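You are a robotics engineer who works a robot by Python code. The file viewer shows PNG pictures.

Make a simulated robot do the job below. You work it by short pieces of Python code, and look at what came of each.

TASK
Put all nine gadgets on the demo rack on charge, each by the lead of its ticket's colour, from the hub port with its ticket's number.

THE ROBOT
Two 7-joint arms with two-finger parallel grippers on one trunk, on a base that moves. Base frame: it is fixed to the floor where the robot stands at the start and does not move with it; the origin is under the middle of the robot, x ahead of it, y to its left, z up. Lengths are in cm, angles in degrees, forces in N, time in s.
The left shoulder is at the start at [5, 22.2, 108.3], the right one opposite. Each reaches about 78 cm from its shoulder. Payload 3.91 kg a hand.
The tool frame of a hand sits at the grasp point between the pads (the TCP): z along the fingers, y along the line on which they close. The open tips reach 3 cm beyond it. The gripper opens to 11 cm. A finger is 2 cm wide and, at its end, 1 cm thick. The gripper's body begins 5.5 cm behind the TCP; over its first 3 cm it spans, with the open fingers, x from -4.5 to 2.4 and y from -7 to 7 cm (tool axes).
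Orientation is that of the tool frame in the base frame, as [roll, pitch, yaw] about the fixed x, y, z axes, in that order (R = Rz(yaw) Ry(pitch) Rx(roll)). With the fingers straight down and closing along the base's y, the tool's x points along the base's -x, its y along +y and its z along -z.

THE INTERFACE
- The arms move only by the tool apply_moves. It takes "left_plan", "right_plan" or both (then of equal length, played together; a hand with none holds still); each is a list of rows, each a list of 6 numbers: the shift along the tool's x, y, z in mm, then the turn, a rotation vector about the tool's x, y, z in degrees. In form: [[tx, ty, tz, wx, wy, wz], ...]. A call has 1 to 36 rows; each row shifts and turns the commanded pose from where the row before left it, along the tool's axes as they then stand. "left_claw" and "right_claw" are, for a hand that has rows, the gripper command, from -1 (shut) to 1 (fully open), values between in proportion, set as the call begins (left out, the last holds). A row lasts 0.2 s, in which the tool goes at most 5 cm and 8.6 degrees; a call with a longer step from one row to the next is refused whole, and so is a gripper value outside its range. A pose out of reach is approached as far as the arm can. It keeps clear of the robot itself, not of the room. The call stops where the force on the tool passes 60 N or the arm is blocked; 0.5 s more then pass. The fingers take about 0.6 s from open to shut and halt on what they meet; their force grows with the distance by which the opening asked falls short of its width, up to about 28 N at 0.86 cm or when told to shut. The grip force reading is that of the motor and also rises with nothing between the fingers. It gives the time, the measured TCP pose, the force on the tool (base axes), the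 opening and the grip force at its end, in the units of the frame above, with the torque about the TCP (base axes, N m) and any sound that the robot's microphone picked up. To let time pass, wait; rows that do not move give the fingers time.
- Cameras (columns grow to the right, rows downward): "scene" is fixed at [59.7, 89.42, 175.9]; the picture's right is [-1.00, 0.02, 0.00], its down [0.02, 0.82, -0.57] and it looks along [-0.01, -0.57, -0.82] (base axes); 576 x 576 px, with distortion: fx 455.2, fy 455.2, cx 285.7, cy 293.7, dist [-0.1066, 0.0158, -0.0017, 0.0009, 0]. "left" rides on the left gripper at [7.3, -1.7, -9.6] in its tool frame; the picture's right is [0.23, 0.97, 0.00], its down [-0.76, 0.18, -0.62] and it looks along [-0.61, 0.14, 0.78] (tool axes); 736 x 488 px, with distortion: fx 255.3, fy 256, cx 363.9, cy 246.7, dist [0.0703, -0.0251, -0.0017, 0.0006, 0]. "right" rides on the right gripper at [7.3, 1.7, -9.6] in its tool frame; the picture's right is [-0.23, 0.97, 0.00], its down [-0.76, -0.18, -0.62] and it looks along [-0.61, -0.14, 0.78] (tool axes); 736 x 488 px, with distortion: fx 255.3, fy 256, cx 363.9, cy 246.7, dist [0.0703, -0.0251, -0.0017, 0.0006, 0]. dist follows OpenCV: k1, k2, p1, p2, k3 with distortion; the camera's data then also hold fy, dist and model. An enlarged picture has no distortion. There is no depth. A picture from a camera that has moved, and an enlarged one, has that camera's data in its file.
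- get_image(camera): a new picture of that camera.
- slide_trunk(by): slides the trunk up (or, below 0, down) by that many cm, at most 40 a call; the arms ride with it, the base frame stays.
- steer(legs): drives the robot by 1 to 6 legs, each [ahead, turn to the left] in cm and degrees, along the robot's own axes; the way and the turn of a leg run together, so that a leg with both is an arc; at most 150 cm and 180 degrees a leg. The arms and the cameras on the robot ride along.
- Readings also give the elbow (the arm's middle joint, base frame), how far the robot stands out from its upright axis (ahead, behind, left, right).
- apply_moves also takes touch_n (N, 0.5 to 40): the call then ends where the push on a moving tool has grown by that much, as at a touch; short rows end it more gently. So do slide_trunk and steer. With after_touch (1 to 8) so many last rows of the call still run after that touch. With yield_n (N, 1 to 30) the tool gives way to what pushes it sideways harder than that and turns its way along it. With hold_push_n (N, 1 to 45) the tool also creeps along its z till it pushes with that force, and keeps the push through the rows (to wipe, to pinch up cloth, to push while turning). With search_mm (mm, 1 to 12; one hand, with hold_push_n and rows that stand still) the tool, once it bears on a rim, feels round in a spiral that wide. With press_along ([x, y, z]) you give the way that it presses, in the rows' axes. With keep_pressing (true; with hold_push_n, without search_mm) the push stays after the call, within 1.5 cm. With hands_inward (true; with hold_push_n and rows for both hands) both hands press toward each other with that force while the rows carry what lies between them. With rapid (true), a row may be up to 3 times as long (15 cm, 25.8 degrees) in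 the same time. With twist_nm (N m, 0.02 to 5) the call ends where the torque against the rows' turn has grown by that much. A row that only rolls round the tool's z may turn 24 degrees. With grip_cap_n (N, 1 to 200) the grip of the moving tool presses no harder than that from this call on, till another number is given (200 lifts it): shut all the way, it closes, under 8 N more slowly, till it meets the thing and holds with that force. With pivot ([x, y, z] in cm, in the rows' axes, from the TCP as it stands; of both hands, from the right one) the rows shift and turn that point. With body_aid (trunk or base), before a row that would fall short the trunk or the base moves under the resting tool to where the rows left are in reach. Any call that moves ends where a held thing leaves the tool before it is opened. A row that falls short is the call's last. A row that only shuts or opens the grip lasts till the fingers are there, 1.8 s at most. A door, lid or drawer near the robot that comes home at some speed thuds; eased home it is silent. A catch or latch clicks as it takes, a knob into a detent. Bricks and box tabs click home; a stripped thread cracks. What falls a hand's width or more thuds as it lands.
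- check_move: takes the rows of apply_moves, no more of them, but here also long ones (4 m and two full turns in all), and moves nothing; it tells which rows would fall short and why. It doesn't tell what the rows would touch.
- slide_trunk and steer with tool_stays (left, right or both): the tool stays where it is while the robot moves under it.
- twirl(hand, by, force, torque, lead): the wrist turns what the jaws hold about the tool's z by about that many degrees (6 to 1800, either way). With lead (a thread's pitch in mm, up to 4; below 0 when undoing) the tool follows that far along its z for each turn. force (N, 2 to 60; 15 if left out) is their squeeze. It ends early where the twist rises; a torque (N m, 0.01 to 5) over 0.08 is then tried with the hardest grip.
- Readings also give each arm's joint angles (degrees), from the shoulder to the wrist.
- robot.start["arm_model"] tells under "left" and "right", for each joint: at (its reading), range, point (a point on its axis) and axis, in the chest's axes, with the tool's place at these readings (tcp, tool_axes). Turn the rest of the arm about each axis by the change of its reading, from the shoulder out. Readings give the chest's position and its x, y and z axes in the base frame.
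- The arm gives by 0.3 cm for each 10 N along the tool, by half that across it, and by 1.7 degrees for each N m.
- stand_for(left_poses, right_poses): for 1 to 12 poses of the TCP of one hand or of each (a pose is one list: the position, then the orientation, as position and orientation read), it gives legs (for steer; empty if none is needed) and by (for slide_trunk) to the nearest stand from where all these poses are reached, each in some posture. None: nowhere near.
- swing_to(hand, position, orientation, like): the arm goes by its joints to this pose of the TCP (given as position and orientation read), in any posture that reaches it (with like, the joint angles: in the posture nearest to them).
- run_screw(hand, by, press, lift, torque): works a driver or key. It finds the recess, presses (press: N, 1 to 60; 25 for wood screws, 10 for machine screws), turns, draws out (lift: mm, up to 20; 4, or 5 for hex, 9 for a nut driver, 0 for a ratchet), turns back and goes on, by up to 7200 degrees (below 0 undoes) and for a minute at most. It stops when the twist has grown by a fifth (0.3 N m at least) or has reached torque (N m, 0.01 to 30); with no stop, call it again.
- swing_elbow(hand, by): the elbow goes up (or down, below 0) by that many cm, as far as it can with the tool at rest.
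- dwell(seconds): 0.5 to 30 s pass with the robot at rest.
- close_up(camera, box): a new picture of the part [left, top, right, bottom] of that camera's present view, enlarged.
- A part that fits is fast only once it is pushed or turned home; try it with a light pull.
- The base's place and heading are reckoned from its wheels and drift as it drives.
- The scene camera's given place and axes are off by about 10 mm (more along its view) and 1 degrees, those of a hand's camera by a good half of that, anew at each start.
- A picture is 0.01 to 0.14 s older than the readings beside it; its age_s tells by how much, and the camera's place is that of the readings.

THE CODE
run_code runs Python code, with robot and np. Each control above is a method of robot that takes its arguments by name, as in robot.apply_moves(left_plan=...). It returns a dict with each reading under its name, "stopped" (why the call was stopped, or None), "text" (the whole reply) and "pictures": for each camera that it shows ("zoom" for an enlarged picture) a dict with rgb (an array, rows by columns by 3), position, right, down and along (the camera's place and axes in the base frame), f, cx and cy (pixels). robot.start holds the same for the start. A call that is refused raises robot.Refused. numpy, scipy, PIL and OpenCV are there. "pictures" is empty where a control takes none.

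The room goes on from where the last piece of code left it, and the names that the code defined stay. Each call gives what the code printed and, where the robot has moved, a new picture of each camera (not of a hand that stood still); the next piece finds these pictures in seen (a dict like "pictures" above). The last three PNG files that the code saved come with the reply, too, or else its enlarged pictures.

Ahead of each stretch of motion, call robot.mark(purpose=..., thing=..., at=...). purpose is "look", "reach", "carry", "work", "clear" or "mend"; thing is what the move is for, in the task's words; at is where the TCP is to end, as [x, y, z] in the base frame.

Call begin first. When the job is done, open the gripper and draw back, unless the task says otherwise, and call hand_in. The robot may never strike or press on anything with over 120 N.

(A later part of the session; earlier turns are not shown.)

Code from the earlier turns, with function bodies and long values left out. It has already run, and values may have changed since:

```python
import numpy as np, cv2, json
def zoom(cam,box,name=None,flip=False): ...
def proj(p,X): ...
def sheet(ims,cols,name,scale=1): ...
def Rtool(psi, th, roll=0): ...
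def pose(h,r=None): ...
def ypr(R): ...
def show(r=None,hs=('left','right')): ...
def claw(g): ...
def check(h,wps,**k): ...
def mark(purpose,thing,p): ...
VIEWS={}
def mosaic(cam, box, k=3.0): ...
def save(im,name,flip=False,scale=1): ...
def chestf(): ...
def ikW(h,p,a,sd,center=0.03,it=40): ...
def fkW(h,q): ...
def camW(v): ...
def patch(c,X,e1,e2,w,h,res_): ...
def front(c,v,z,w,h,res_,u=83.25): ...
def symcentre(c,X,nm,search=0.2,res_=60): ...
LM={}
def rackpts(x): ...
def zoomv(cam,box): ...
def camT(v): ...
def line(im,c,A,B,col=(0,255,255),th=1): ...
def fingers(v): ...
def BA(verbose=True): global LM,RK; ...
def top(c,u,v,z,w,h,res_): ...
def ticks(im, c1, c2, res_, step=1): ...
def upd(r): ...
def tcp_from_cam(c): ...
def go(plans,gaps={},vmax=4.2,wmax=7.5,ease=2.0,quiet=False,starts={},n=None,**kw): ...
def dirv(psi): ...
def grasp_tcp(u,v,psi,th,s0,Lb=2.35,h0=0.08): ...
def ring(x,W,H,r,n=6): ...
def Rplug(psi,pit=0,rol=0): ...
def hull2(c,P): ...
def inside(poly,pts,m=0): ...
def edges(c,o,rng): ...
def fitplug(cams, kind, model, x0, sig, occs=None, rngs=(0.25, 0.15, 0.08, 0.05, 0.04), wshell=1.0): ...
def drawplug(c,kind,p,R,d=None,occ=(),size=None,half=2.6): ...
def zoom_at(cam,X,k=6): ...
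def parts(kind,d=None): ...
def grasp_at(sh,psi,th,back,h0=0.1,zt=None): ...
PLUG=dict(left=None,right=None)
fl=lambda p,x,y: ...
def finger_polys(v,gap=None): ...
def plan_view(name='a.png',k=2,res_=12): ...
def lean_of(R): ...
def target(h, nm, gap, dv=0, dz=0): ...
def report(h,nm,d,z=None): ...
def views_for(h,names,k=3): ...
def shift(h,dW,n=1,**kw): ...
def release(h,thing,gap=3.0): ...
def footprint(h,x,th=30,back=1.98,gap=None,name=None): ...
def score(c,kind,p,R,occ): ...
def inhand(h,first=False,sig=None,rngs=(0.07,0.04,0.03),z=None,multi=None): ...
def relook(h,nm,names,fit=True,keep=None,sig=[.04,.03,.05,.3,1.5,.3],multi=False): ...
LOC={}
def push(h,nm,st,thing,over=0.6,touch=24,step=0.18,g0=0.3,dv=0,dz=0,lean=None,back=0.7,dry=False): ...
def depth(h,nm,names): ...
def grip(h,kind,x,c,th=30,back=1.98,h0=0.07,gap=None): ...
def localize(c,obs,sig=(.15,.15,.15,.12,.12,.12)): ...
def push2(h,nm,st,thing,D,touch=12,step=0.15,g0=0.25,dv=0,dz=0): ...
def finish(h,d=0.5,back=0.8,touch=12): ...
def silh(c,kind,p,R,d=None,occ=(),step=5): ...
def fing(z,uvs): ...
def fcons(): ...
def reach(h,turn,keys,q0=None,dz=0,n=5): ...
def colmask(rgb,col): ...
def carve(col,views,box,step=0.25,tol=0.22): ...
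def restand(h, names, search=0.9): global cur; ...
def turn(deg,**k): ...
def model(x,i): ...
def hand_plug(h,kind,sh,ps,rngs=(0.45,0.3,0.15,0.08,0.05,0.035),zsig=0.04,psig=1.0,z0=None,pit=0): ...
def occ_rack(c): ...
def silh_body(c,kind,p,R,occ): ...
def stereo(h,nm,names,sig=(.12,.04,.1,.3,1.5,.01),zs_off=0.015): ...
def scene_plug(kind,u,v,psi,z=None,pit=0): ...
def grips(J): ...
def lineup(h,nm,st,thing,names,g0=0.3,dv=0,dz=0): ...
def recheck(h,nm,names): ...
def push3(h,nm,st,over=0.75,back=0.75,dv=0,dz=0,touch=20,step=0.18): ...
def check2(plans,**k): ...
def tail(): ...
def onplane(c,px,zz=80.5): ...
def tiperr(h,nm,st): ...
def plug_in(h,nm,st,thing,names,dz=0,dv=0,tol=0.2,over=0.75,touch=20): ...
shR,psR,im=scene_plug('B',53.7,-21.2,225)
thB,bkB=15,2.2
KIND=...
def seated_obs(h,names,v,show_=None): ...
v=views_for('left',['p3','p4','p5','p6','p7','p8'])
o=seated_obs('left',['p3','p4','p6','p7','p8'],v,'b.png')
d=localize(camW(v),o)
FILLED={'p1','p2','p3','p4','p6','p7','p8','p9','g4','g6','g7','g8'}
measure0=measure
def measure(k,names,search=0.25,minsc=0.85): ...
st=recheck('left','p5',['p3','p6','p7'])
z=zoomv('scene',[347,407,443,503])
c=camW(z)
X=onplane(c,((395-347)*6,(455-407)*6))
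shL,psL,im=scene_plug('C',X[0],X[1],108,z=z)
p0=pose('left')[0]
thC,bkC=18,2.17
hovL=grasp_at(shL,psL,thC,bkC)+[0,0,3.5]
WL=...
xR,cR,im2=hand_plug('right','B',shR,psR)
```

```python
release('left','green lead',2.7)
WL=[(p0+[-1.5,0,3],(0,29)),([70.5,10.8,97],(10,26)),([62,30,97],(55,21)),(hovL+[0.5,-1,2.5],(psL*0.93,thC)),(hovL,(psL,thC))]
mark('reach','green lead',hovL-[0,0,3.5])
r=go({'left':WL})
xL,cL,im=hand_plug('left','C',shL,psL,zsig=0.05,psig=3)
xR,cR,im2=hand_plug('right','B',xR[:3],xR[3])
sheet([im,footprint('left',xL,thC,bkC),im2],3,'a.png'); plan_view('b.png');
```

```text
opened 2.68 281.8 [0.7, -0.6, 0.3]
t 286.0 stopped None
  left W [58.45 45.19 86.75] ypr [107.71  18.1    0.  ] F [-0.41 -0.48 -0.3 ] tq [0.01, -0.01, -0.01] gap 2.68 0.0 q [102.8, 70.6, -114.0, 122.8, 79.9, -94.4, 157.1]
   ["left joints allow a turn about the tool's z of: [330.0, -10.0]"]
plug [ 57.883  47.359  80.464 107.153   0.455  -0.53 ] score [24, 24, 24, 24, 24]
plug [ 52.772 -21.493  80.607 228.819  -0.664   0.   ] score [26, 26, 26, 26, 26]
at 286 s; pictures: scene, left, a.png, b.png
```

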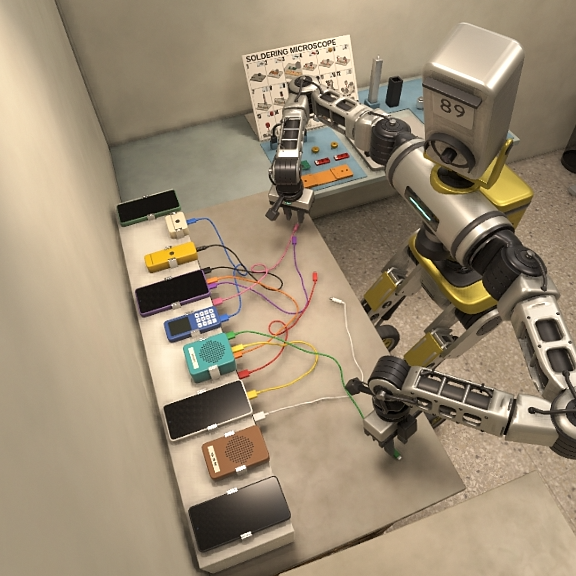

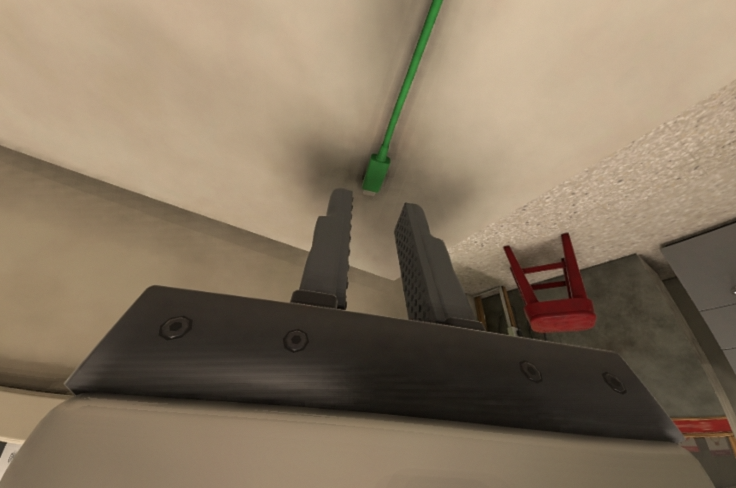

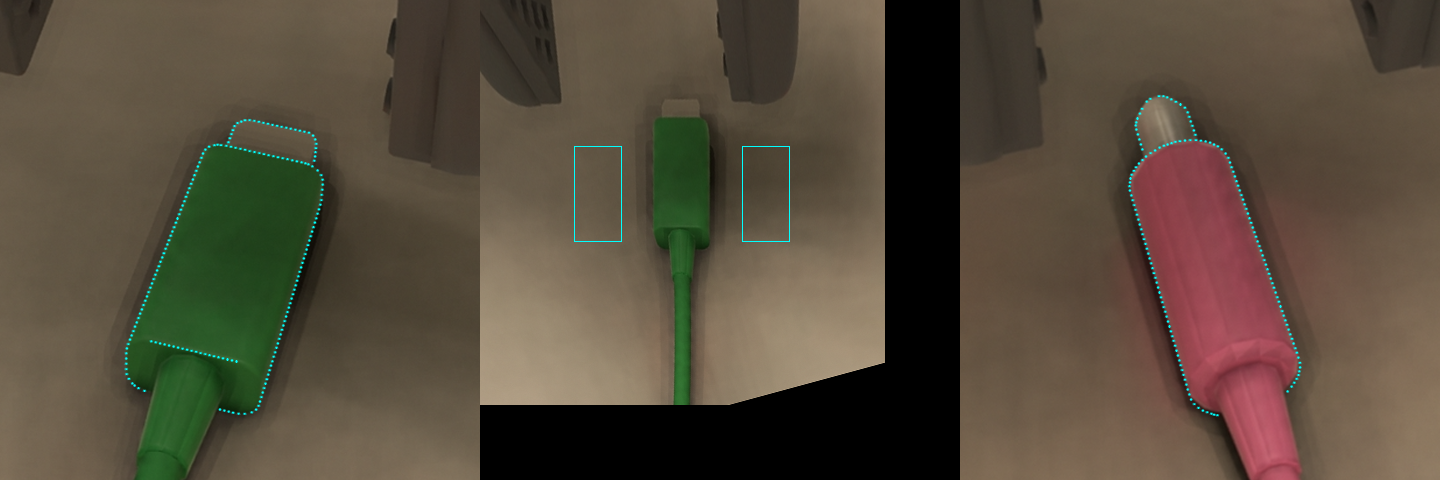

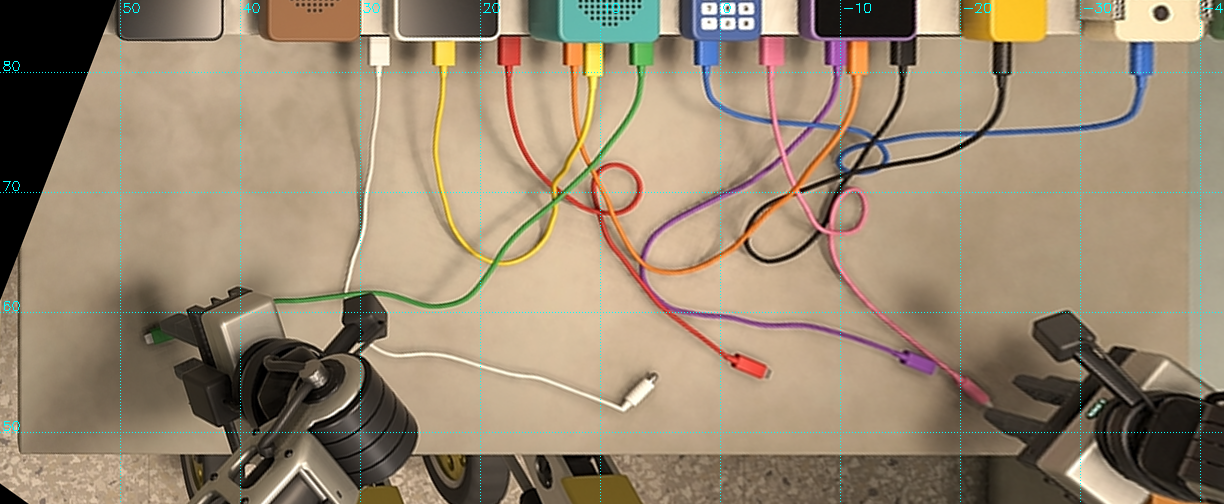

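```python
mark('reach','pink lead',grasp_at(xR[:3],xR[3],thB,bkB))
grips({'left':dict(kind='C',x=xL,c=cL,th=thC,back=bkC,h0=0.07),'right':dict(kind='B',x=xR,c=cR,th=thB,back=bkB,h0=0.1)})
```

```text
left force at table [-0.1 -0.6 -0.9] None
in hand: score 25.3 change [-0.035  0.064  0.01   0.324 -0.639  0.059] p [-1.117  0.024  3.345] level lean [-0.318 18.185  0.474]
residual W [-0.05 -0.05  0.01]
right force at table [0.  0.3 0.2] None
in hand: score 30.8 change [ 0.034 -0.093  0.012  0.047 -0.402  0.163] p [-1.265 -0.093  3.13 ] level lean [-0.047 16.066 -0.162]
residual W [-0.09  0.04  0.01]
t 287.8 stopped None
  left W [58.4  45.41 83.38] ypr [107.08  17.8   -0.1 ] F [ 0.05 -0.67 -0.4 ] tq [0.02, 0.02, -0.03] gap 1.1 27.6 q [98.9, 70.3, -114.8, 121.9, 76.5, -91.1, 156.9]
  right W [ 53.97 -20.01  83.36] ypr [-131.34   15.      0.19] F [ 0.15 -0.17  0.  ] tq [-0.01, 0.0, -0.01] gap 0.89 28.2 q [83.2, 75.4, -98.7, 134.9, 81.6, -94.9, -165.4]
   ["left joints allow a turn about the tool's z of: [330.0, -10.0]", "right joints allow a turn about the tool's z of: [330.0, 0.0]"]
in hand: score 17.0 change [ 0.042  0.021 -0.029  0.138 -0.522 -0.07 ] p [-1.148 -0.019  3.385] level lean [-0.138 18.067  0.071]
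in hand: score 34.3 change [ 0.032  0.024 -0.017 -0.034 -0.409 -0.001] p [-1.291  0.024  3.155] level lean [ 0.034 16.073  0.001]
at 288 s; pictures: scene, right, left, a.png
```

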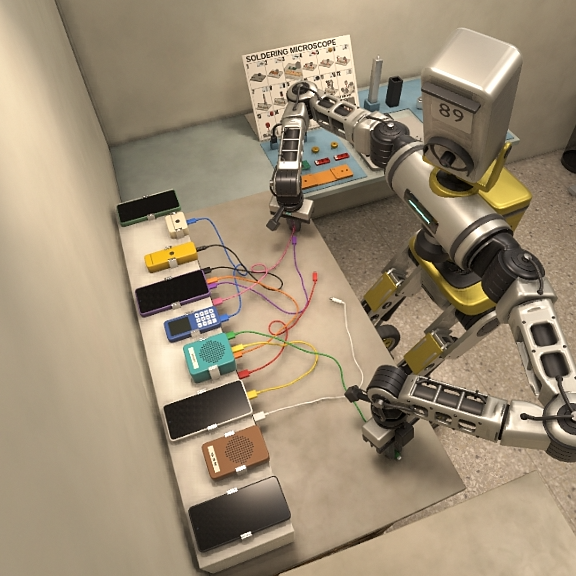

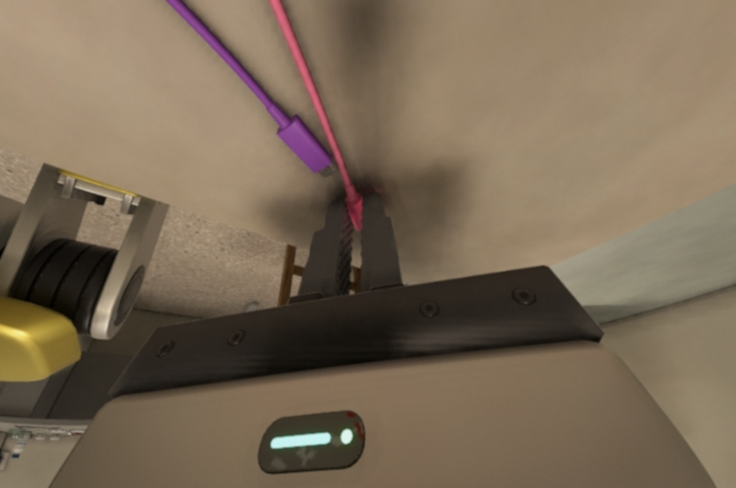

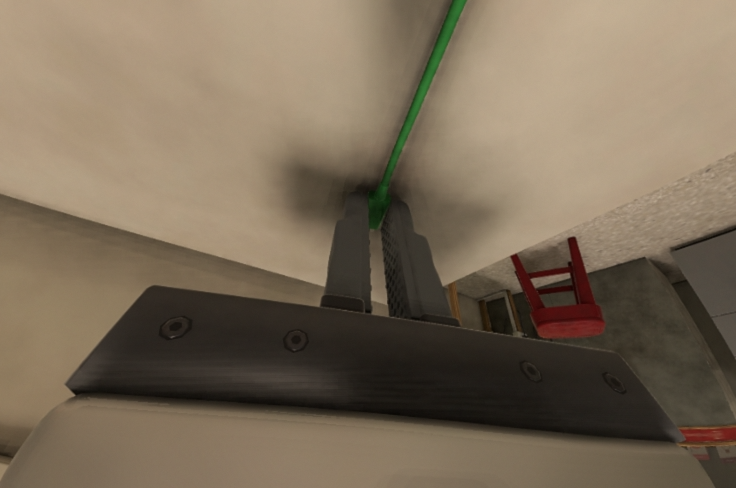

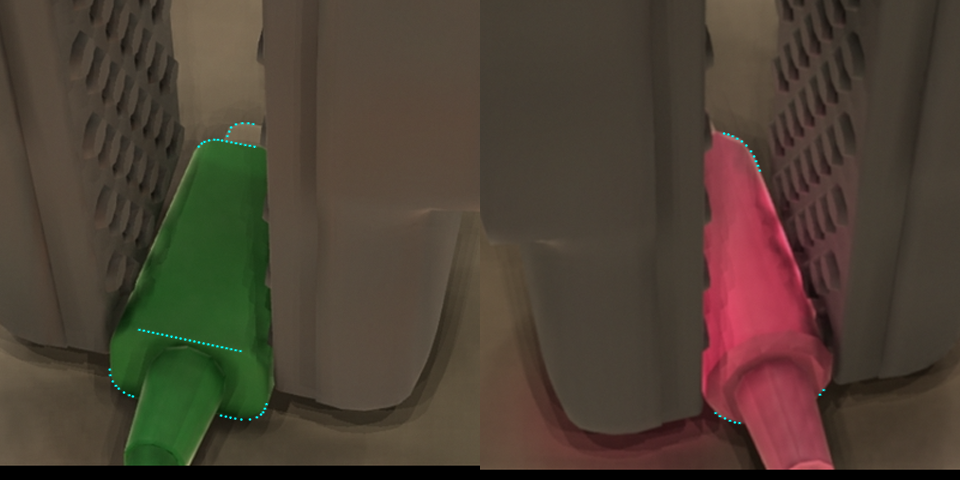

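```python
tp,a=target('right','g5',1.0); print(tp,a); p0=pose('right')[0]
Wp=[(p0+[0.8,0.8,7],(214,15)),([60,-11,100],(140,15)),([68,2,101],(58,16)),(tp-[3.5,0.4,-0.4],(8,a[1])),(tp,a)]
check('right',Wp,wmax=8.1)
mark('carry','pink lead',tp)
r=go({'right':Wp},wmax=8.1)
st=stereo('right','g5',['g3','g9','p4','p6','p7'])
```

```text
[79.21  9.48 97.02] [ 0.03 16.07  0.  ]
right 31 rows: every row is in reach
t 294.4 stopped None
  right W [79.33  9.59 97.08] ypr [ 0.12 16.2   0.38] F [ 0.74  0.24 -0.8 ] tq [-0.02, -0.03, -0.02] gap 0.89 28.2 q [109.4, 12.0, -104.9, 78.4, 95.9, -77.1, 68.0]
   ["right joints allow a turn about the tool's z of: [100.0, -240.0]"]
tmp g3 0.99 [ 0.   -0.06] | tmp g9 0.00 [0. 0.] | 
p4 [-0.    0.05 -0.   -0.09  0.54  0.47] 32
p6 [-0.02  0.07 -0.    0.04  0.25 -0.  ] 29
p7 [-0.02  0.09 -0.01 -0.    0.71 -0.37] 27
localize [-0.117  0.095 -0.041  0.116  0.146  0.003] cost 4.0
change [ 0.025 -0.004 -0.081  0.038 -0.977  0.    -0.005  0.017 -0.012] p [-1.293  0.02   3.24 ] [-0.008 17.049  0.005]
tip - socket [-0.864 -0.028 -0.028] roll,pitch,yaw [ 0.551 -0.973  0.24 ]
at 295 s; pictures: scene, right, a.png
```

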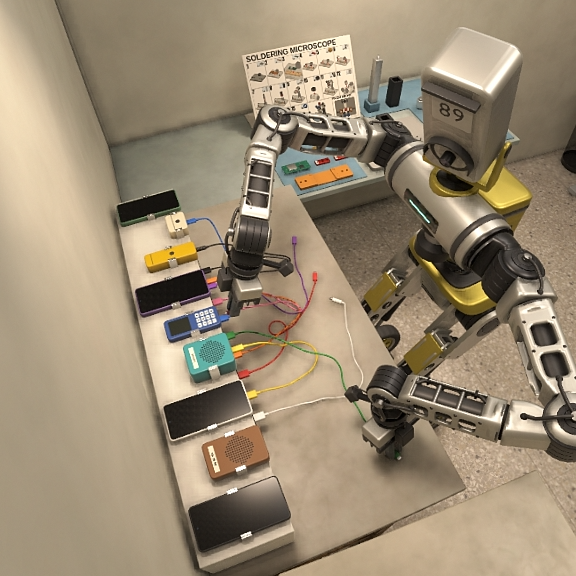

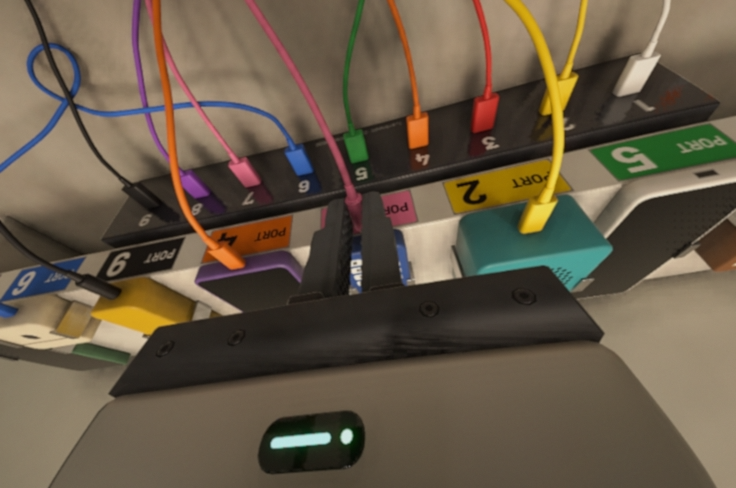

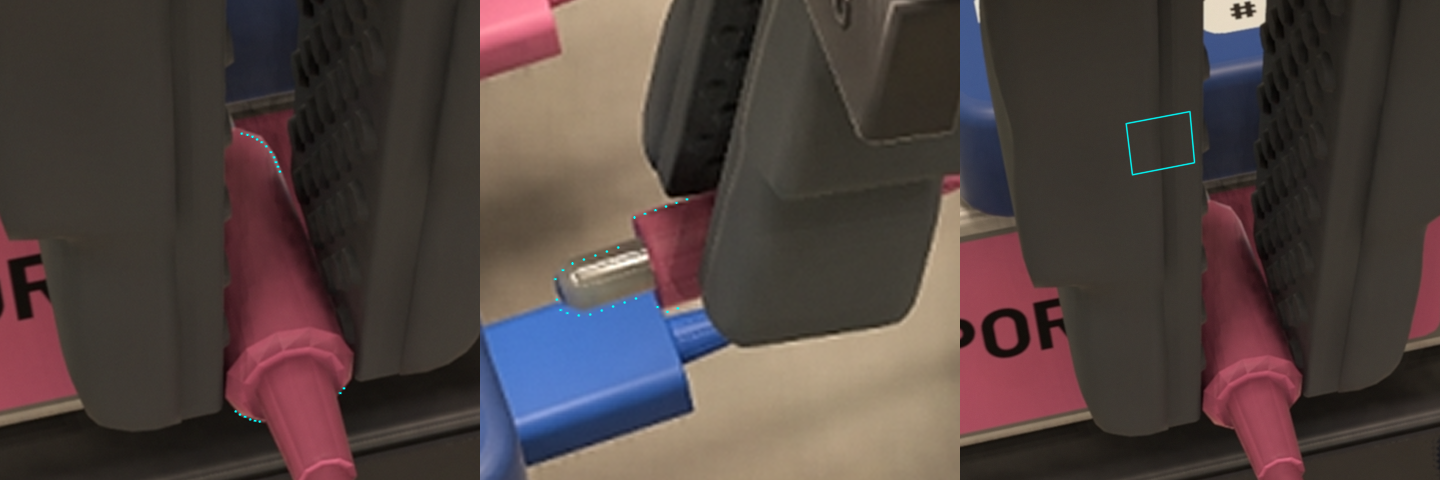

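```python
st=plug_in('right','g5',st,'pink lead',['g3','g4','g6','p4','p6','p7'],dz=0.02)
```

```text
tmp g3 0.99 [-0.03  0.21] | 
g4 [-0.02 -0.07  0.26 -0.47  1.25  0.5 ] 31
g6 [-0.02  0.03  0.25  0.05  1.16 -0.48] 28
p4 [ 0.01  0.01  0.3  -0.02  0.46  0.6 ] 32
p6 [-0.01  0.06  0.32  0.07  0.09  0.04] 29
p7 [-0.01  0.1   0.32 -0.02  0.55 -0.29] 28
localize [ 0.045 -0.154  0.052  0.104 -0.17  -0.024] cost 35.7
tip - socket [-0.24   0.052  0.02 ] roll,pitch,yaw [-0.18  -0.297  0.053]
t 299.2 stopped None
  right W [80.93  9.68 97.02] ypr [-0.38 17.3  -0.29] F [-1.65 -0.63  0.4 ] tq [-0.01, 0.06, 0.02] gap 0.89 27.8 q [108.4, 10.2, -104.8, 73.8, 94.7, -77.4, 65.8]
   ["right joints allow a turn about the tool's z of: [110.0, -230.0]", 'heard: snap']
tmp g3 0.42 [ 0.   -0.04] | 
g4 [-0.02  0.07  0.02 -0.39  0.99  0.43] 31
g6 [-0.01  0.22 -0.02  0.05  1.05 -0.36] 28
p4 [ 0.02  0.19  0.03 -0.1   0.24  0.65] 30
p6 [ 0.01  0.24  0.03  0.08 -0.06  0.08] 28
p7 [-0.    0.28  0.03  0.    0.37 -0.24] 26
localize [-0.033  0.025 -0.072 -0.056 -0.325 -0.173] cost 15.7
tip - socket [ 0.944  0.043 -0.023] roll,pitch,yaw [-0.526  0.112 -0.472]
at 299 s; pictures: scene, right, a.png
```

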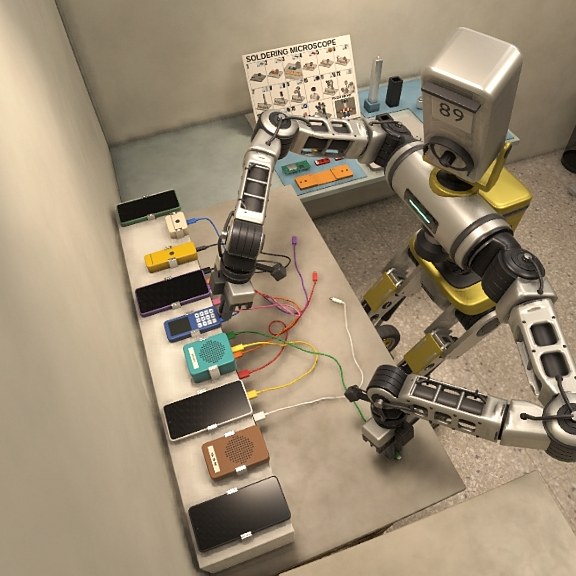

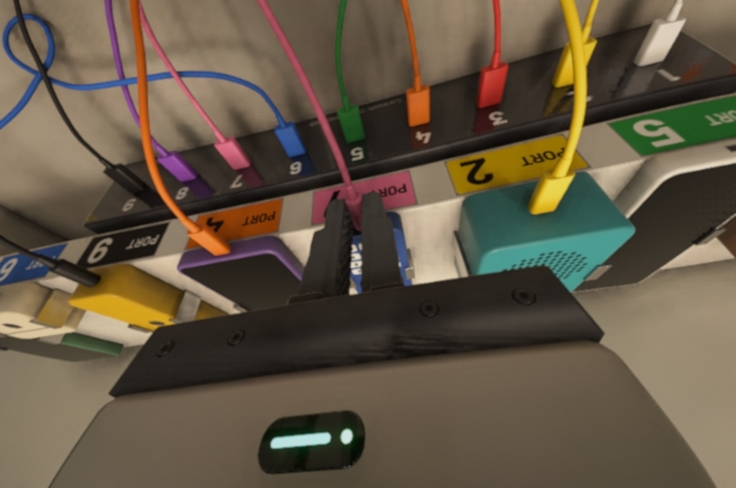

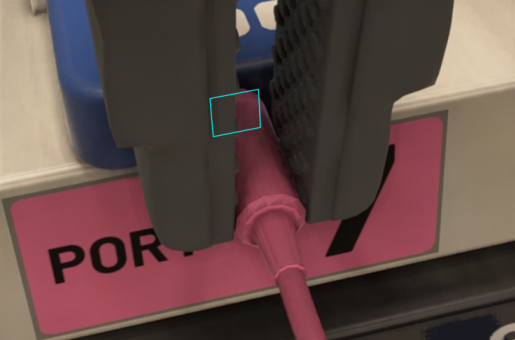

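```python
FILLED.add('g5')
shR,psR,im=scene_plug('C',55.8,-16.5,-108); print(shR,psR); save(im,'a.png')
p0=pose('right')[0]; tpL,aL=target('left','g3',1.0); print(tpL,aL); pL=pose('left')[0]
WL=[(pL+[1,-2,6],(98,18)),([67,35,97],(45,18)),(tpL-[3.5,-0.3,-0.3],(5,aL[1])),(tpL,aL)]
for th,bk in((15,2.2),(12,2.22),(20,2.15)):
  hov=grasp_at(shR,psR,th,bk)+[0,0,3.5]
  for y in (psR%360-360,psR%360):
    WR=[(p0+[-1.5,0,3.2],(0,17)),([70,2,102],(y*0.22,16)),([60,-11,96],(y*0.65,th)),(hov+[0,0,2],(y*0.95,th)),(hov,(y,th)),(hov-[0,0,3.5],(y,th))]
    print(th,y); check2({'right':WR,'left':WL},wmax=8.1)
```

```text
[ 55.34 -17.53  80.46] -111.87918152296832
[79.45 29.13 97.11] [-0.14 18.07  0.07]
15 -111.87918152296834
18 rows: right hand would fall short: row 15, 16, 17, 18 (row 15: joint 3, 7 at its end (1 is at the shoulder); short by 0.7 cm and 3.0 degrees; another posture of the arm reaches the last pose; with body_aid the robot looks for a place from which the rows are in reach)
15 248.12081847703166
35 rows: right hand would fall short: row 34 (row 34: joint 7 at its end (1 is at the shoulder); short by 2.0 cm and 2.0 degrees; another posture of the arm reaches the last pose; with body_aid the robot looks for a place from which the rows are in reach)
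12 -111.87918152296834
18 rows: right hand would fall short: row 15, 16, 17, 18 (row 15: joint 7 at its end (1 is at the shoulder); short by 0.4 cm and 1.0 degrees; another posture of the arm reaches the last pose; with body_aid the robot looks for a place from which the rows are in reach)
12 248.12081847703166
35 rows: right hand would fall short: row 33 (row 33: joint 7 at its end (1 is at the shoulder); short by 0.4 cm and 3.0 degrees; another posture of the arm reaches the last pose; with body_aid the robot looks for a place from which the rows are in reach)
20 -111.87918152296834
18 rows: right hand would fall short: row 15, 16, 17, 18 (row 15: joint 3, 7 at its end (1 is at the shoulder); short by 1.2 cm and 4.0 degrees; another posture of the arm reaches the last pose; with body_aid the robot looks for a place from which the rows are in reach)
20 248.12081847703166
35 rows: every row is in reach
at 299 s; pictures: scene, a.png
```

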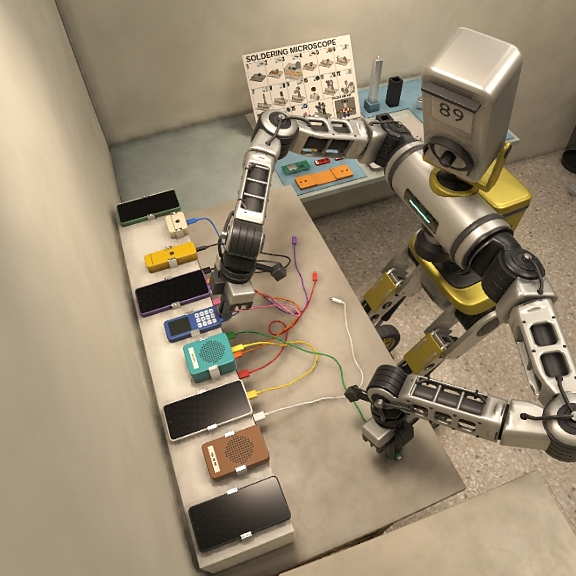

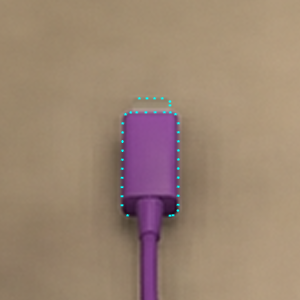

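```python
ctr=shR-dirv(psR)*1.2
for th,bk in((15,2.2),(12,2.22)):
  for y in (-106,-103,-100,-97,-94):
    s_=ctr+dirv(y)*1.2; hov=grasp_at(s_,y,th,bk)+[0,0,3.5]
    WR=[(p0+[-1.5,0,3.2],(0,17)),([70,2,102],(y*0.22,16)),([60,-11,96],(y*0.65,th)),(hov+[0,0,2],(y*0.95,th)),(hov,(y,th)),(hov-[0,0,3.5],(y,th))]
    print(th,y,end=' '); check2({'right':WR,'left':WL},wmax=8.1)
```

```text
15 -106 18 rows: right hand would fall short: row 16, 17, 18 (row 16: joint 3, 7 at its end (1 is at the shoulder); short by 2.0 cm and 7.0 degrees; another posture of the arm reaches the last pose; with body_aid the robot looks for a place from which the rows are in reach)
15 -103 17 rows: right hand would fall short: row 15, 16, 17 (row 15: joint 3, 7 at its end (1 is at the shoulder); short by 1.3 cm and 4.0 degrees; another posture of the arm reaches the last pose; with body_aid the robot looks for a place from which the rows are in reach)
15 -100 17 rows: every row is in reach
15 -97 17 rows: every row is in reach
15 -94 16 rows: every row is in reach
12 -106 18 rows: right hand would fall short: row 16, 17 (row 16: joint 3, 7 at its end (1 is at the shoulder); short by 1.2 cm and 4.0 degrees; another posture of the arm reaches the last pose; with body_aid the robot looks for a place from which the rows are in reach)
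12 -103 17 rows: right hand would fall short: row 15 (row 15: joint 7 at its end (1 is at the shoulder); short by 0.9 cm and 3.0 degrees; another posture of the arm reaches the last pose; with body_aid the robot looks for a place from which the rows are in reach)
12 -100 17 rows: every row is in reach
12 -97 17 rows: every row is in reach
12 -94 16 rows: every row is in reach
at 299 s; pictures: scene
```

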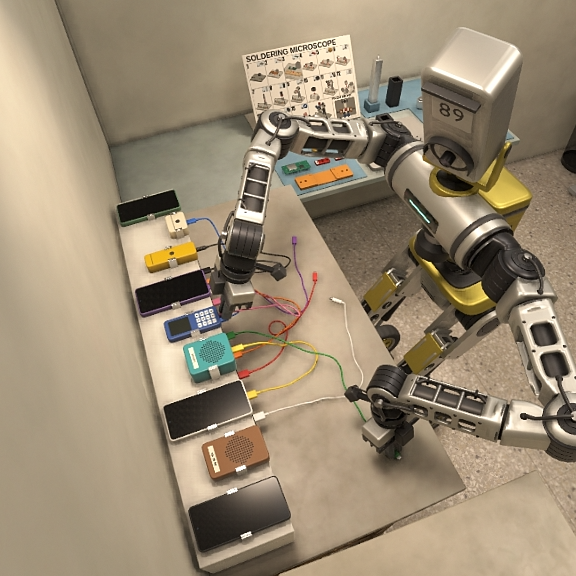

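```python
release('right','pink lead',2.6)
yP=-98; thP,bkP=15,2.2; s_=ctr+dirv(yP)*1.2; hov=grasp_at(s_,yP,thP,bkP)+[0,0,3.5]
WR=[(p0+[-1.5,0,3.2],(0,17)),([70,2,102],(yP*0.22,16)),([60,-11,96],(yP*0.65,thP)),(hov+[0,0,2],(yP*0.95,thP)),(hov,(yP,thP))]
mark('carry','green lead',tpL)
r=go({'right':WR,'left':WL},wmax=8.0)
st=stereo('left','g3',['g1','g2','g4','g5','p1','p2'],sig=(.1,.04,.1,.3,1.2,.3))
```

```text
opened 2.59 299.8 [-0.1, 0.2, -0.2]
t 303.9 stopped None
  right W [ 56.04 -16.09  86.63] ypr [-97.69  15.     0.  ] F [-1.15 -0.18 -0.4 ] tq [-0.01, 0.02, 0.01] gap 2.59 0.0 q [81.5, 65.7, -87.9, 138.1, 81.6, -103.6, 172.5]
  left W [79.35 28.91 97.05] ypr [-0.26 18.1   0.1 ] F [0.46 0.35 0.6 ] tq [0.0, -0.01, -0.01] gap 1.1 27.9 q [106.2, 38.1, -99.6, 90.7, 88.8, -78.7, 50.0]
   ["left joints allow a turn about the tool's z of: [220.0, -120.0]", "right joints allow a turn about the tool's z of: [0.0, -340.0]"]
tmp g1 1.00 [ 0.22 -0.17] | tmp g2 0.99 [ 0.13 -0.16] | 
g4 [-0.03 -0.03 -0.11  0.71  1.22 -0.51] 31
g5 [-0.   -0.09 -0.17 -0.02  0.03 -0.  ] 16
p1 [-0.04  0.04 -0.16 -0.12  0.44 -0.3 ] 24
p2 [-0.03  0.03 -0.17 -0.33  0.62  0.3 ] 32
localize [-0.043  0.163  0.032  0.123 -0.028  0.016] cost 18.4
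change [ 0.042  0.026 -0.029  0.313  0.707 -0.049 -0.002  0.007 -0.003] p [-1.178  0.008  3.426] [-0.454 17.363  0.112]
tip - socket [-0.986 -0.14  -0.179] roll,pitch,yaw [0.144 0.563 0.278]
at 304 s; pictures: scene, right, left, a.png
```

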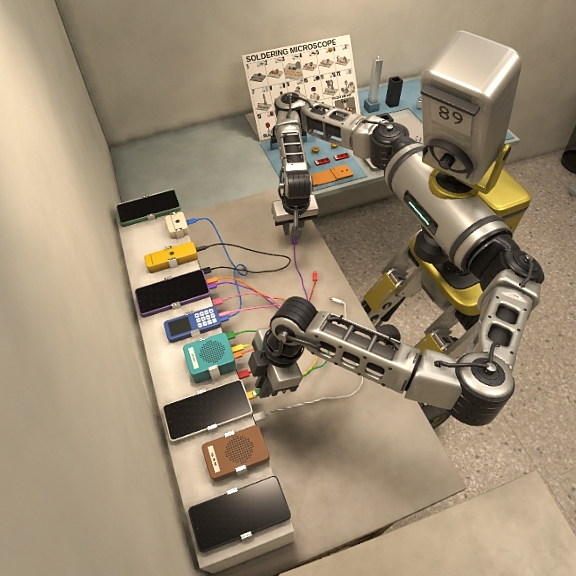

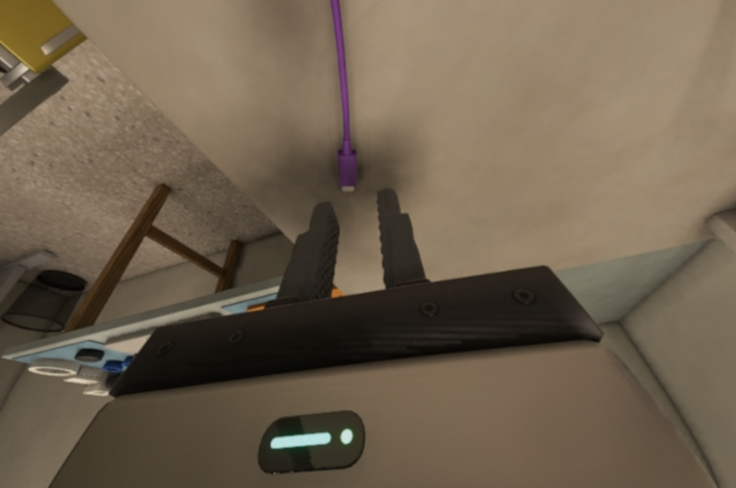

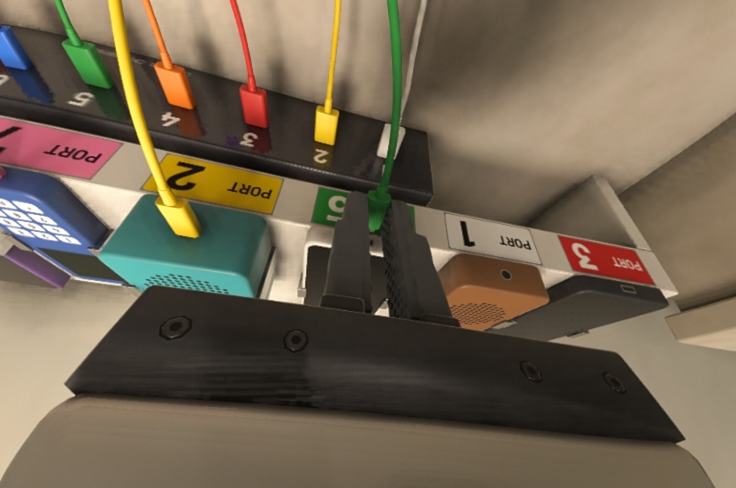

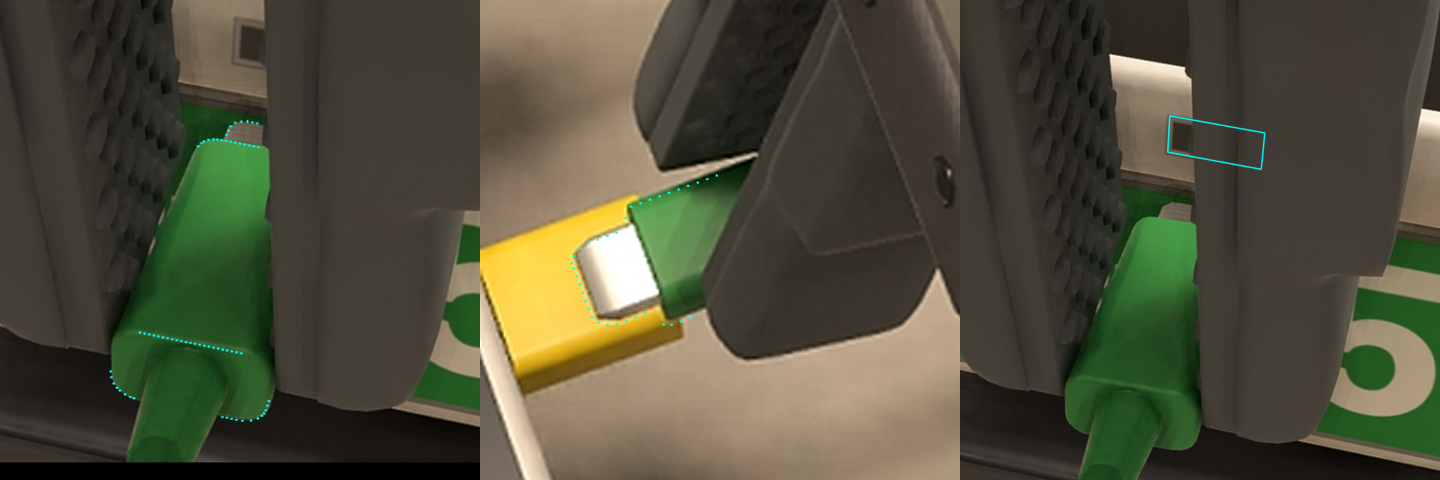

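```python
st=plug_in('left','g3',st,'green lead',['g1','g2','g4','p2','p3'])
```

```text
tmp g1 1.00 [ 0.17 -0.01] | tmp g2 0.99 [0.1  0.03] | 
g4 [-0.03  0.01  0.13  0.67  1.31 -0.58] 31
p2 [-0.01  0.02  0.09 -0.36  0.34  0.01] 35
p3 [-0.03  0.03  0.11  0.    1.05 -0.16] 31
localize [-0.05  -0.037  0.1    0.088  0.031  0.16 ] cost 18.5
tip - socket [-0.27  -0.109  0.018] roll,pitch,yaw [ 0.345  0.169 -0.196]
t 307.8 stopped None
  left W [81.25 29.21 97.25] ypr [-0.35 17.2  -0.19] F [-0.71 -1.22 -2.5 ] tq [-0.11, 0.05, -0.02] gap 1.1 28.2 q [104.8, 35.9, -98.8, 84.7, 89.7, -78.9, 46.1]
   ["left joints allow a turn about the tool's z of: [210.0, -120.0]", 'heard: snap']
tmp g1 1.00 [ 0.01 -0.09] | tmp g2 0.99 [ 0.01 -0.07] | 
g4 [-0.04 -0.02  0.02  0.55  1.25 -0.58] 31
p2 [-0.   -0.02 -0.   -0.45  0.15 -0.1 ] 32
p3 [-0.01 -0.01  0.   -0.1   0.9  -0.15] 31
localize [-0.033  0.061 -0.     0.1    0.12   0.124] cost 20.0
tip - socket [ 0.74   0.029 -0.025] roll,pitch,yaw [-0.13  -0.257  0.178]
at 308 s; pictures: scene, left, a.png
```

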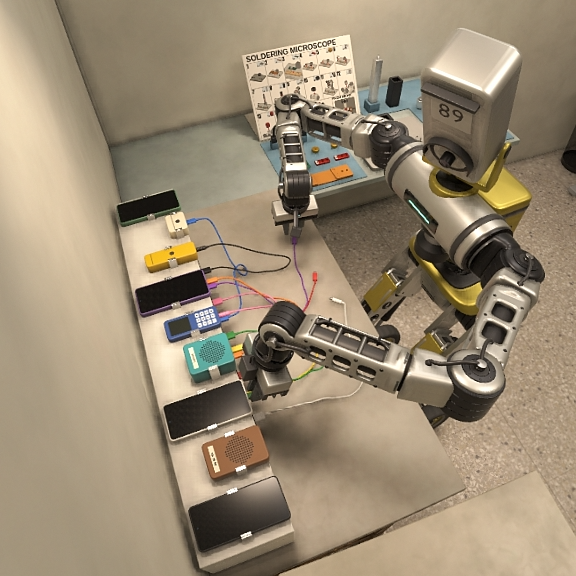

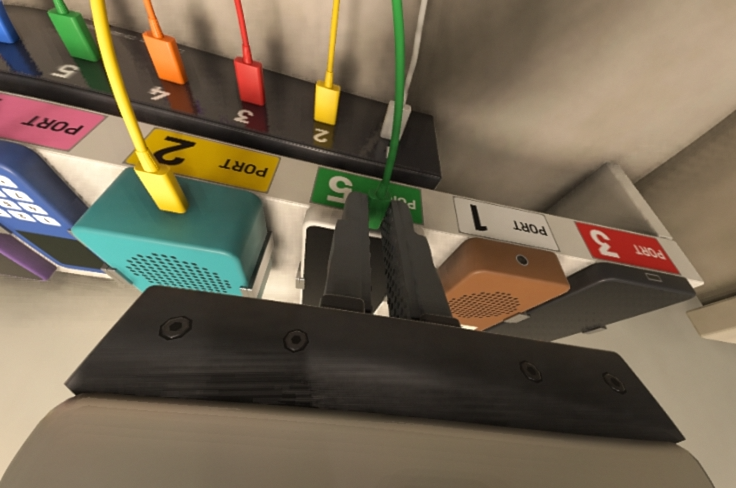

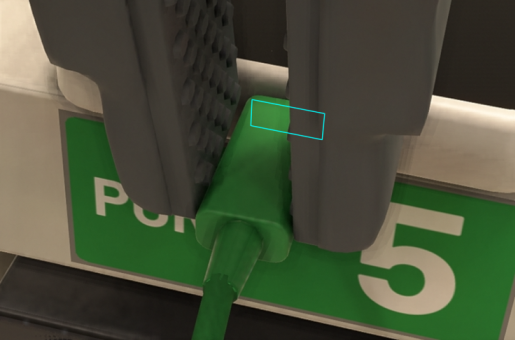

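```python
FILLED.add('g3')
xR,cR,im=hand_plug('right','C',shR,psR,psig=2)
xv=xR.copy(); xv[3]=-97.5; xv[:3]=xR[:3]-dirv(xR[3])*1.3+dirv(xv[3])*1.3
shL,psL,im3=scene_plug('B',53.5,6.5,-45); print(shL,psL)
sheet([im,footprint('right',xv,thP,bkP),im3],3,'a.png')
```

```text
plug [  55.312  -17.423   80.505 -111.98     0.339   -0.068] score [24, 24, 24, 24, 24]
[54.22  6.09 80.62] -44.48493935273158
at 308 s; pictures: a.png
```

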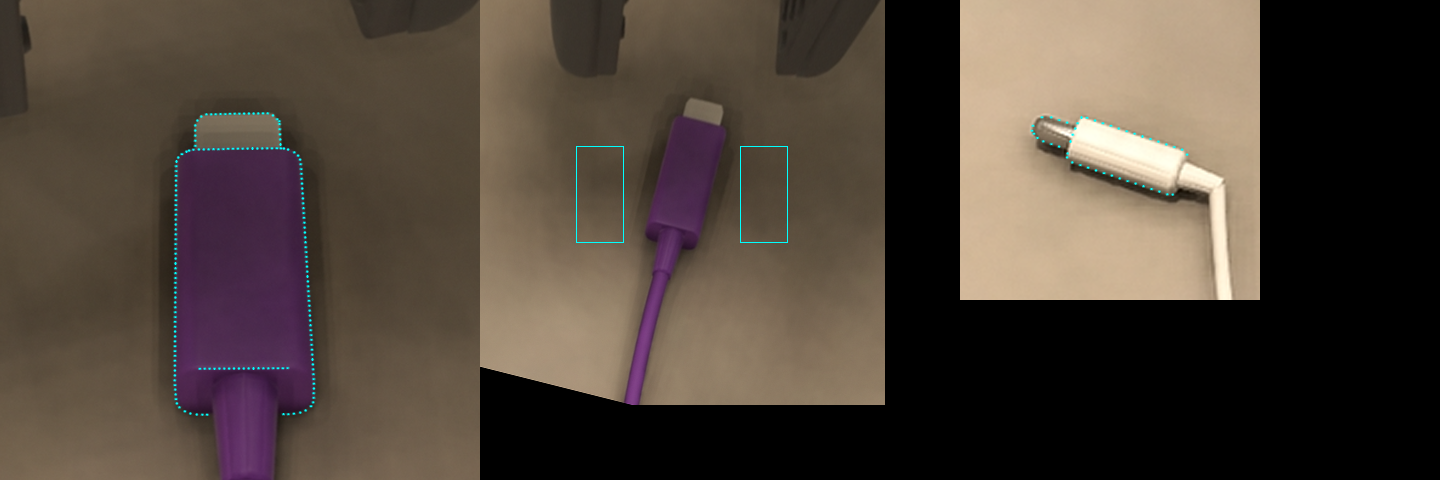

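```python
h='right'; psi=xv[3]; Rg=Rtool(psi,thP); g=grasp_at(xv[:3],psi,thP,bkP,0.06,xR[2]-0.34)
mark('reach','purple lead',g)
r=go({h:[(g,(psi,thP))]},starts={h:tcp_from_cam(cR)},vmax=1.6,ease=1.3)
F=np.array(r[h+'_ft_force']); assert np.linalg.norm(F)<7 and not r['stopped']
pe=Rg.T@(xR[:3]-g); PLUG[h]=dict(kind='C',p=pe.copy(),R=Rg.T@Rplug(xR[3],xR[4],xR[5]),th=thP)
im=inhand(h,first=True,sig=[.1,.15,.12,1.5,.5,.5],rngs=(0.15,0.08,0.04,0.03)); e=PLUG[h]['p']-pe; eW=Rg@e; print('residual W',eW)
if np.abs(eW).max()<0.3:
    if eW[2]<-0.07 or abs(eW@dirv(psi))>0.13: upd(robot.apply_moves(right_plan=[[float(a) for a in e*10]+[0,0,0]])); e=e*0
    r=upd(robot.apply_moves(right_plan=[[0]*6]*3,right_claw=-1)); show(r,(h,))
    PLUG[h]['p']=Rg.T@(xv[:3]-g)+e; PLUG[h]['p'][1]=0; PLUG[h]['R']=Rg.T@Rplug(psi,xR[4],0)
    im2=inhand(h,first=True,sig=[.1,.08,.07,2.5,1,1],rngs=(0.15,0.08,0.04,0.03)); sheet([im,im2],2,'a.png')
else: save(im,'a.png')
```

```text
t 308.9 stopped None
  right W [ 55.88 -15.21  83.27] ypr [-97.72  14.9   -0.1 ] F [-0.52 -0.22 -0.2 ] tq [0.0, -0.04, 0.0] gap 2.59 0.0 q [60.3, 62.3, -72.9, 137.1, 72.0, -108.1, 172.3]
   ["right joints allow a turn about the tool's z of: [0.0, -340.0]"]
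in hand: score 25.4 change [ 0.116  0.031  0.032  0.079 -0.336 -0.171] p [-1.282 -0.324  3.238] level lean [14.402 15.057  0.232]
residual W [-0.01 -0.12  0.03]
t 309.9 stopped None
  right W [ 55.88 -15.22  83.29] ypr [-97.72  14.9   -0.1 ] F [0.07 0.19 0.9 ] tq [0.03, 0.02, 0.01] gap 1.09 27.9 q [60.4, 62.4, -72.9, 137.1, 72.1, -108.0, 172.2]
   ["right joints allow a turn about the tool's z of: [0.0, -340.0]"]
in hand: score 18.2 change [ 0.17   0.027 -0.014  0.148  1.686 -0.188] p [-1.483  0.027  3.305] level lean [-0.148 12.975  0.184]
at 310 s; pictures: scene, right, a.png
```

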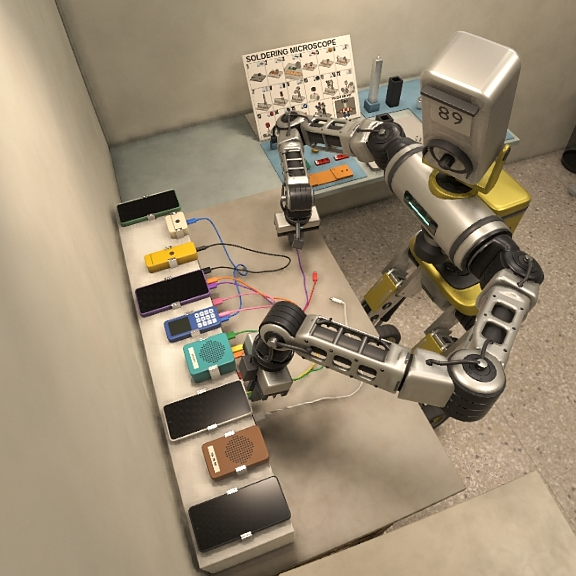

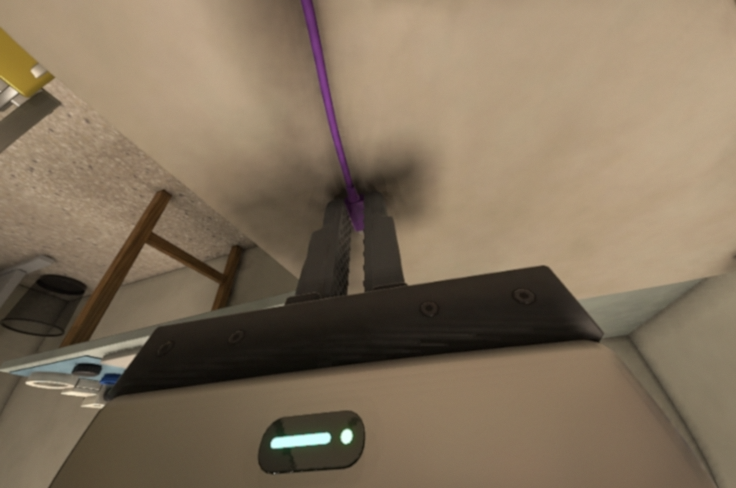

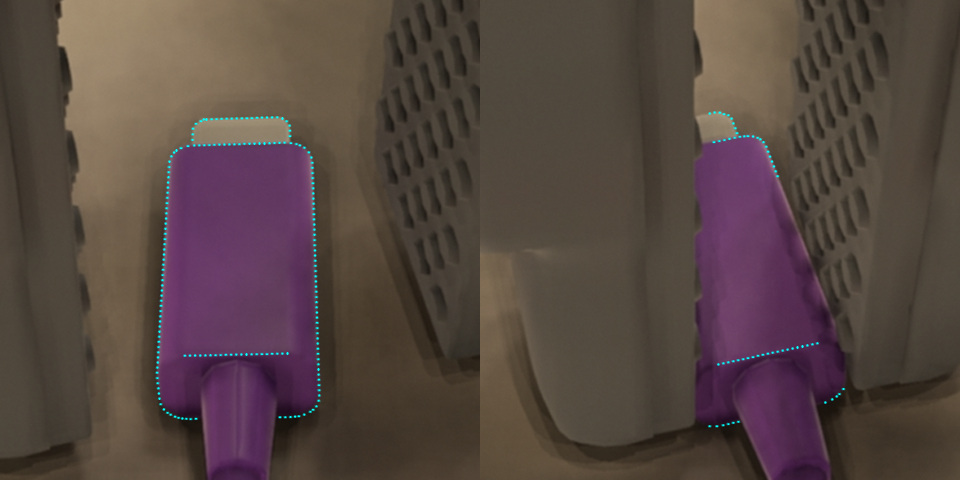

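```python
zoom('scene',[195,205,335,345],'a.png'); plan_view('b.png');
```

```text
at 310 s; pictures: a.png, b.png
```

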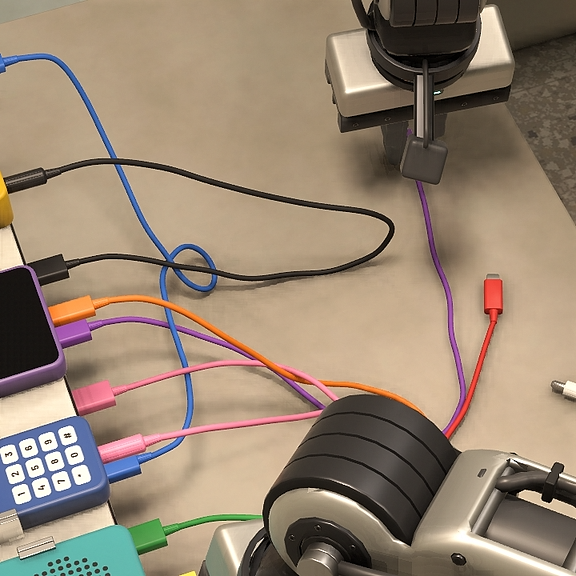

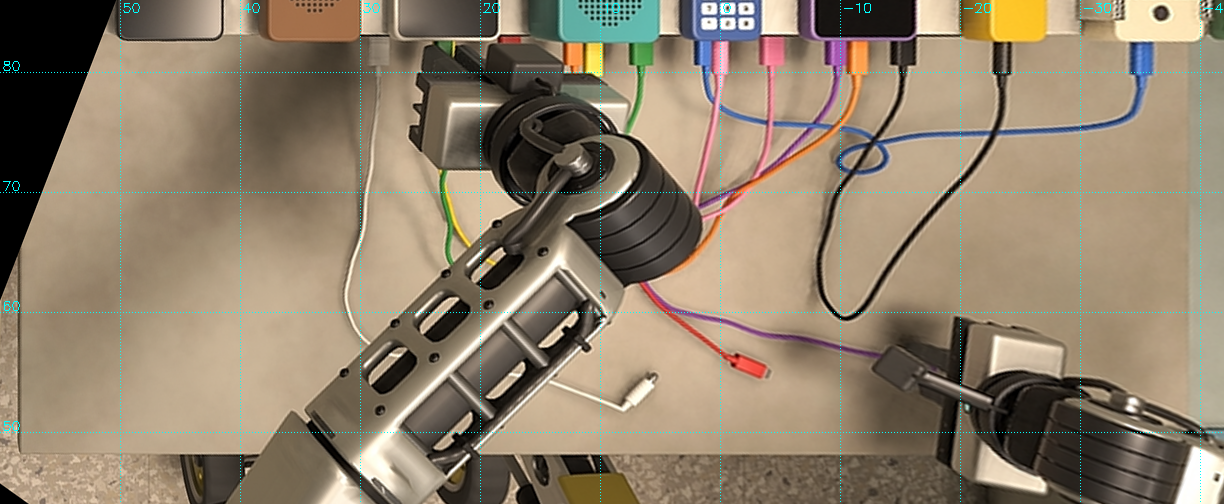

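```python
tp,a=target('right','g9',1.0); print(tp,a); p0=pose('right')[0]; pL=pose('left')[0]
WR=[(p0+[1,0,7],(-90,15)),([64,-22,99],(-50,14)),(tp-[4.5,-0.5,-0.8],(-7,a[1])),(tp,a)]
hovL=grasp_at(shL,psL,thB,bkB)+[0,0,3.5]
WL=[(pL+[-1.5,0,3.2],(0,17)),([68,23,101],(-12,16)),([56.5,11,93],(-36,15)),(hovL,(psL,thB))]
if check2({'right':WR,'left':WL},vmax=3.4):
    release('left','green lead',2.5)
    mark('carry','purple lead',tp)
    r=go({'right':WR,'left':WL},vmax=3.4)
    plan_view('b.png')
    st=stereo('right','g9',['g8','g7','g6','p9','p8'],sig=(.1,.04,.1,.3,1.5,.3))
```

```text
[ 79.4  -29.74  97.13] [-0.15 12.97  0.18]
17 rows: every row is in reach
opened 2.49 310.5 [-0.2, -0.3, 0.7]
t 314.4 stopped None
  right W [ 79.32 -29.69  97.38] ypr [-0.24 13.    0.19] F [ 0.84 -0.34  0.4 ] tq [0.0, 0.0, -0.02] gap 1.09 28.1 q [88.1, 63.7, -73.2, 82.8, 82.5, -92.5, 20.9]
  left W [52.76  7.36 86.68] ypr [-44.59  15.     0.39] F [-0.07  0.35  0.8 ] tq [0.02, -0.01, 0.04] gap 2.49 0.1 q [97.9, 11.5, -103.8, 130.1, 73.1, -71.5, 74.9]
   ["left joints allow a turn about the tool's z of: [250.0, -100.0]", "right joints allow a turn about the tool's z of: [150.0, -190.0]"]

g8 [-0.03  0.    0.17 -0.71  1.5   0.29] 25
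g7 [ 0.    0.03  0.13  0.53  0.81 -0.02] 19
numpy/_core/fromnumeric.py:3860: RuntimeWarning: Mean of empty slice.
  return _methods._mean(a, axis=axis, dtype=dtype,
numpy/_core/_methods.py:144: RuntimeWarning: invalid value encountered in scalar divide
  ret = ret.dtype.type(ret / rcount)
g6 [0. 0. 0. 0. 0. 0.] nan
p9 [ 0.01  0.01  0.15 -0.12  0.74 -0.27] 13
p8 [-0.01 -0.01  0.21 -0.14  0.2   0.72] 24
localize [-0.269 -0.153 -0.008  0.019  0.156  0.357] cost 120.9
change [ 0.083 -0.026 -0.068 -0.071  1.197  0.051 -0.001  0.004 -0.005] p [-1.549  0.001  3.389] [-0.078 11.777  0.134]
tip - socket [-1.052 -0.332  0.191] roll,pitch,yaw [ 0.375  1.395 -0.351]
at 314 s; pictures: scene, right, left, b.png, a.png
```

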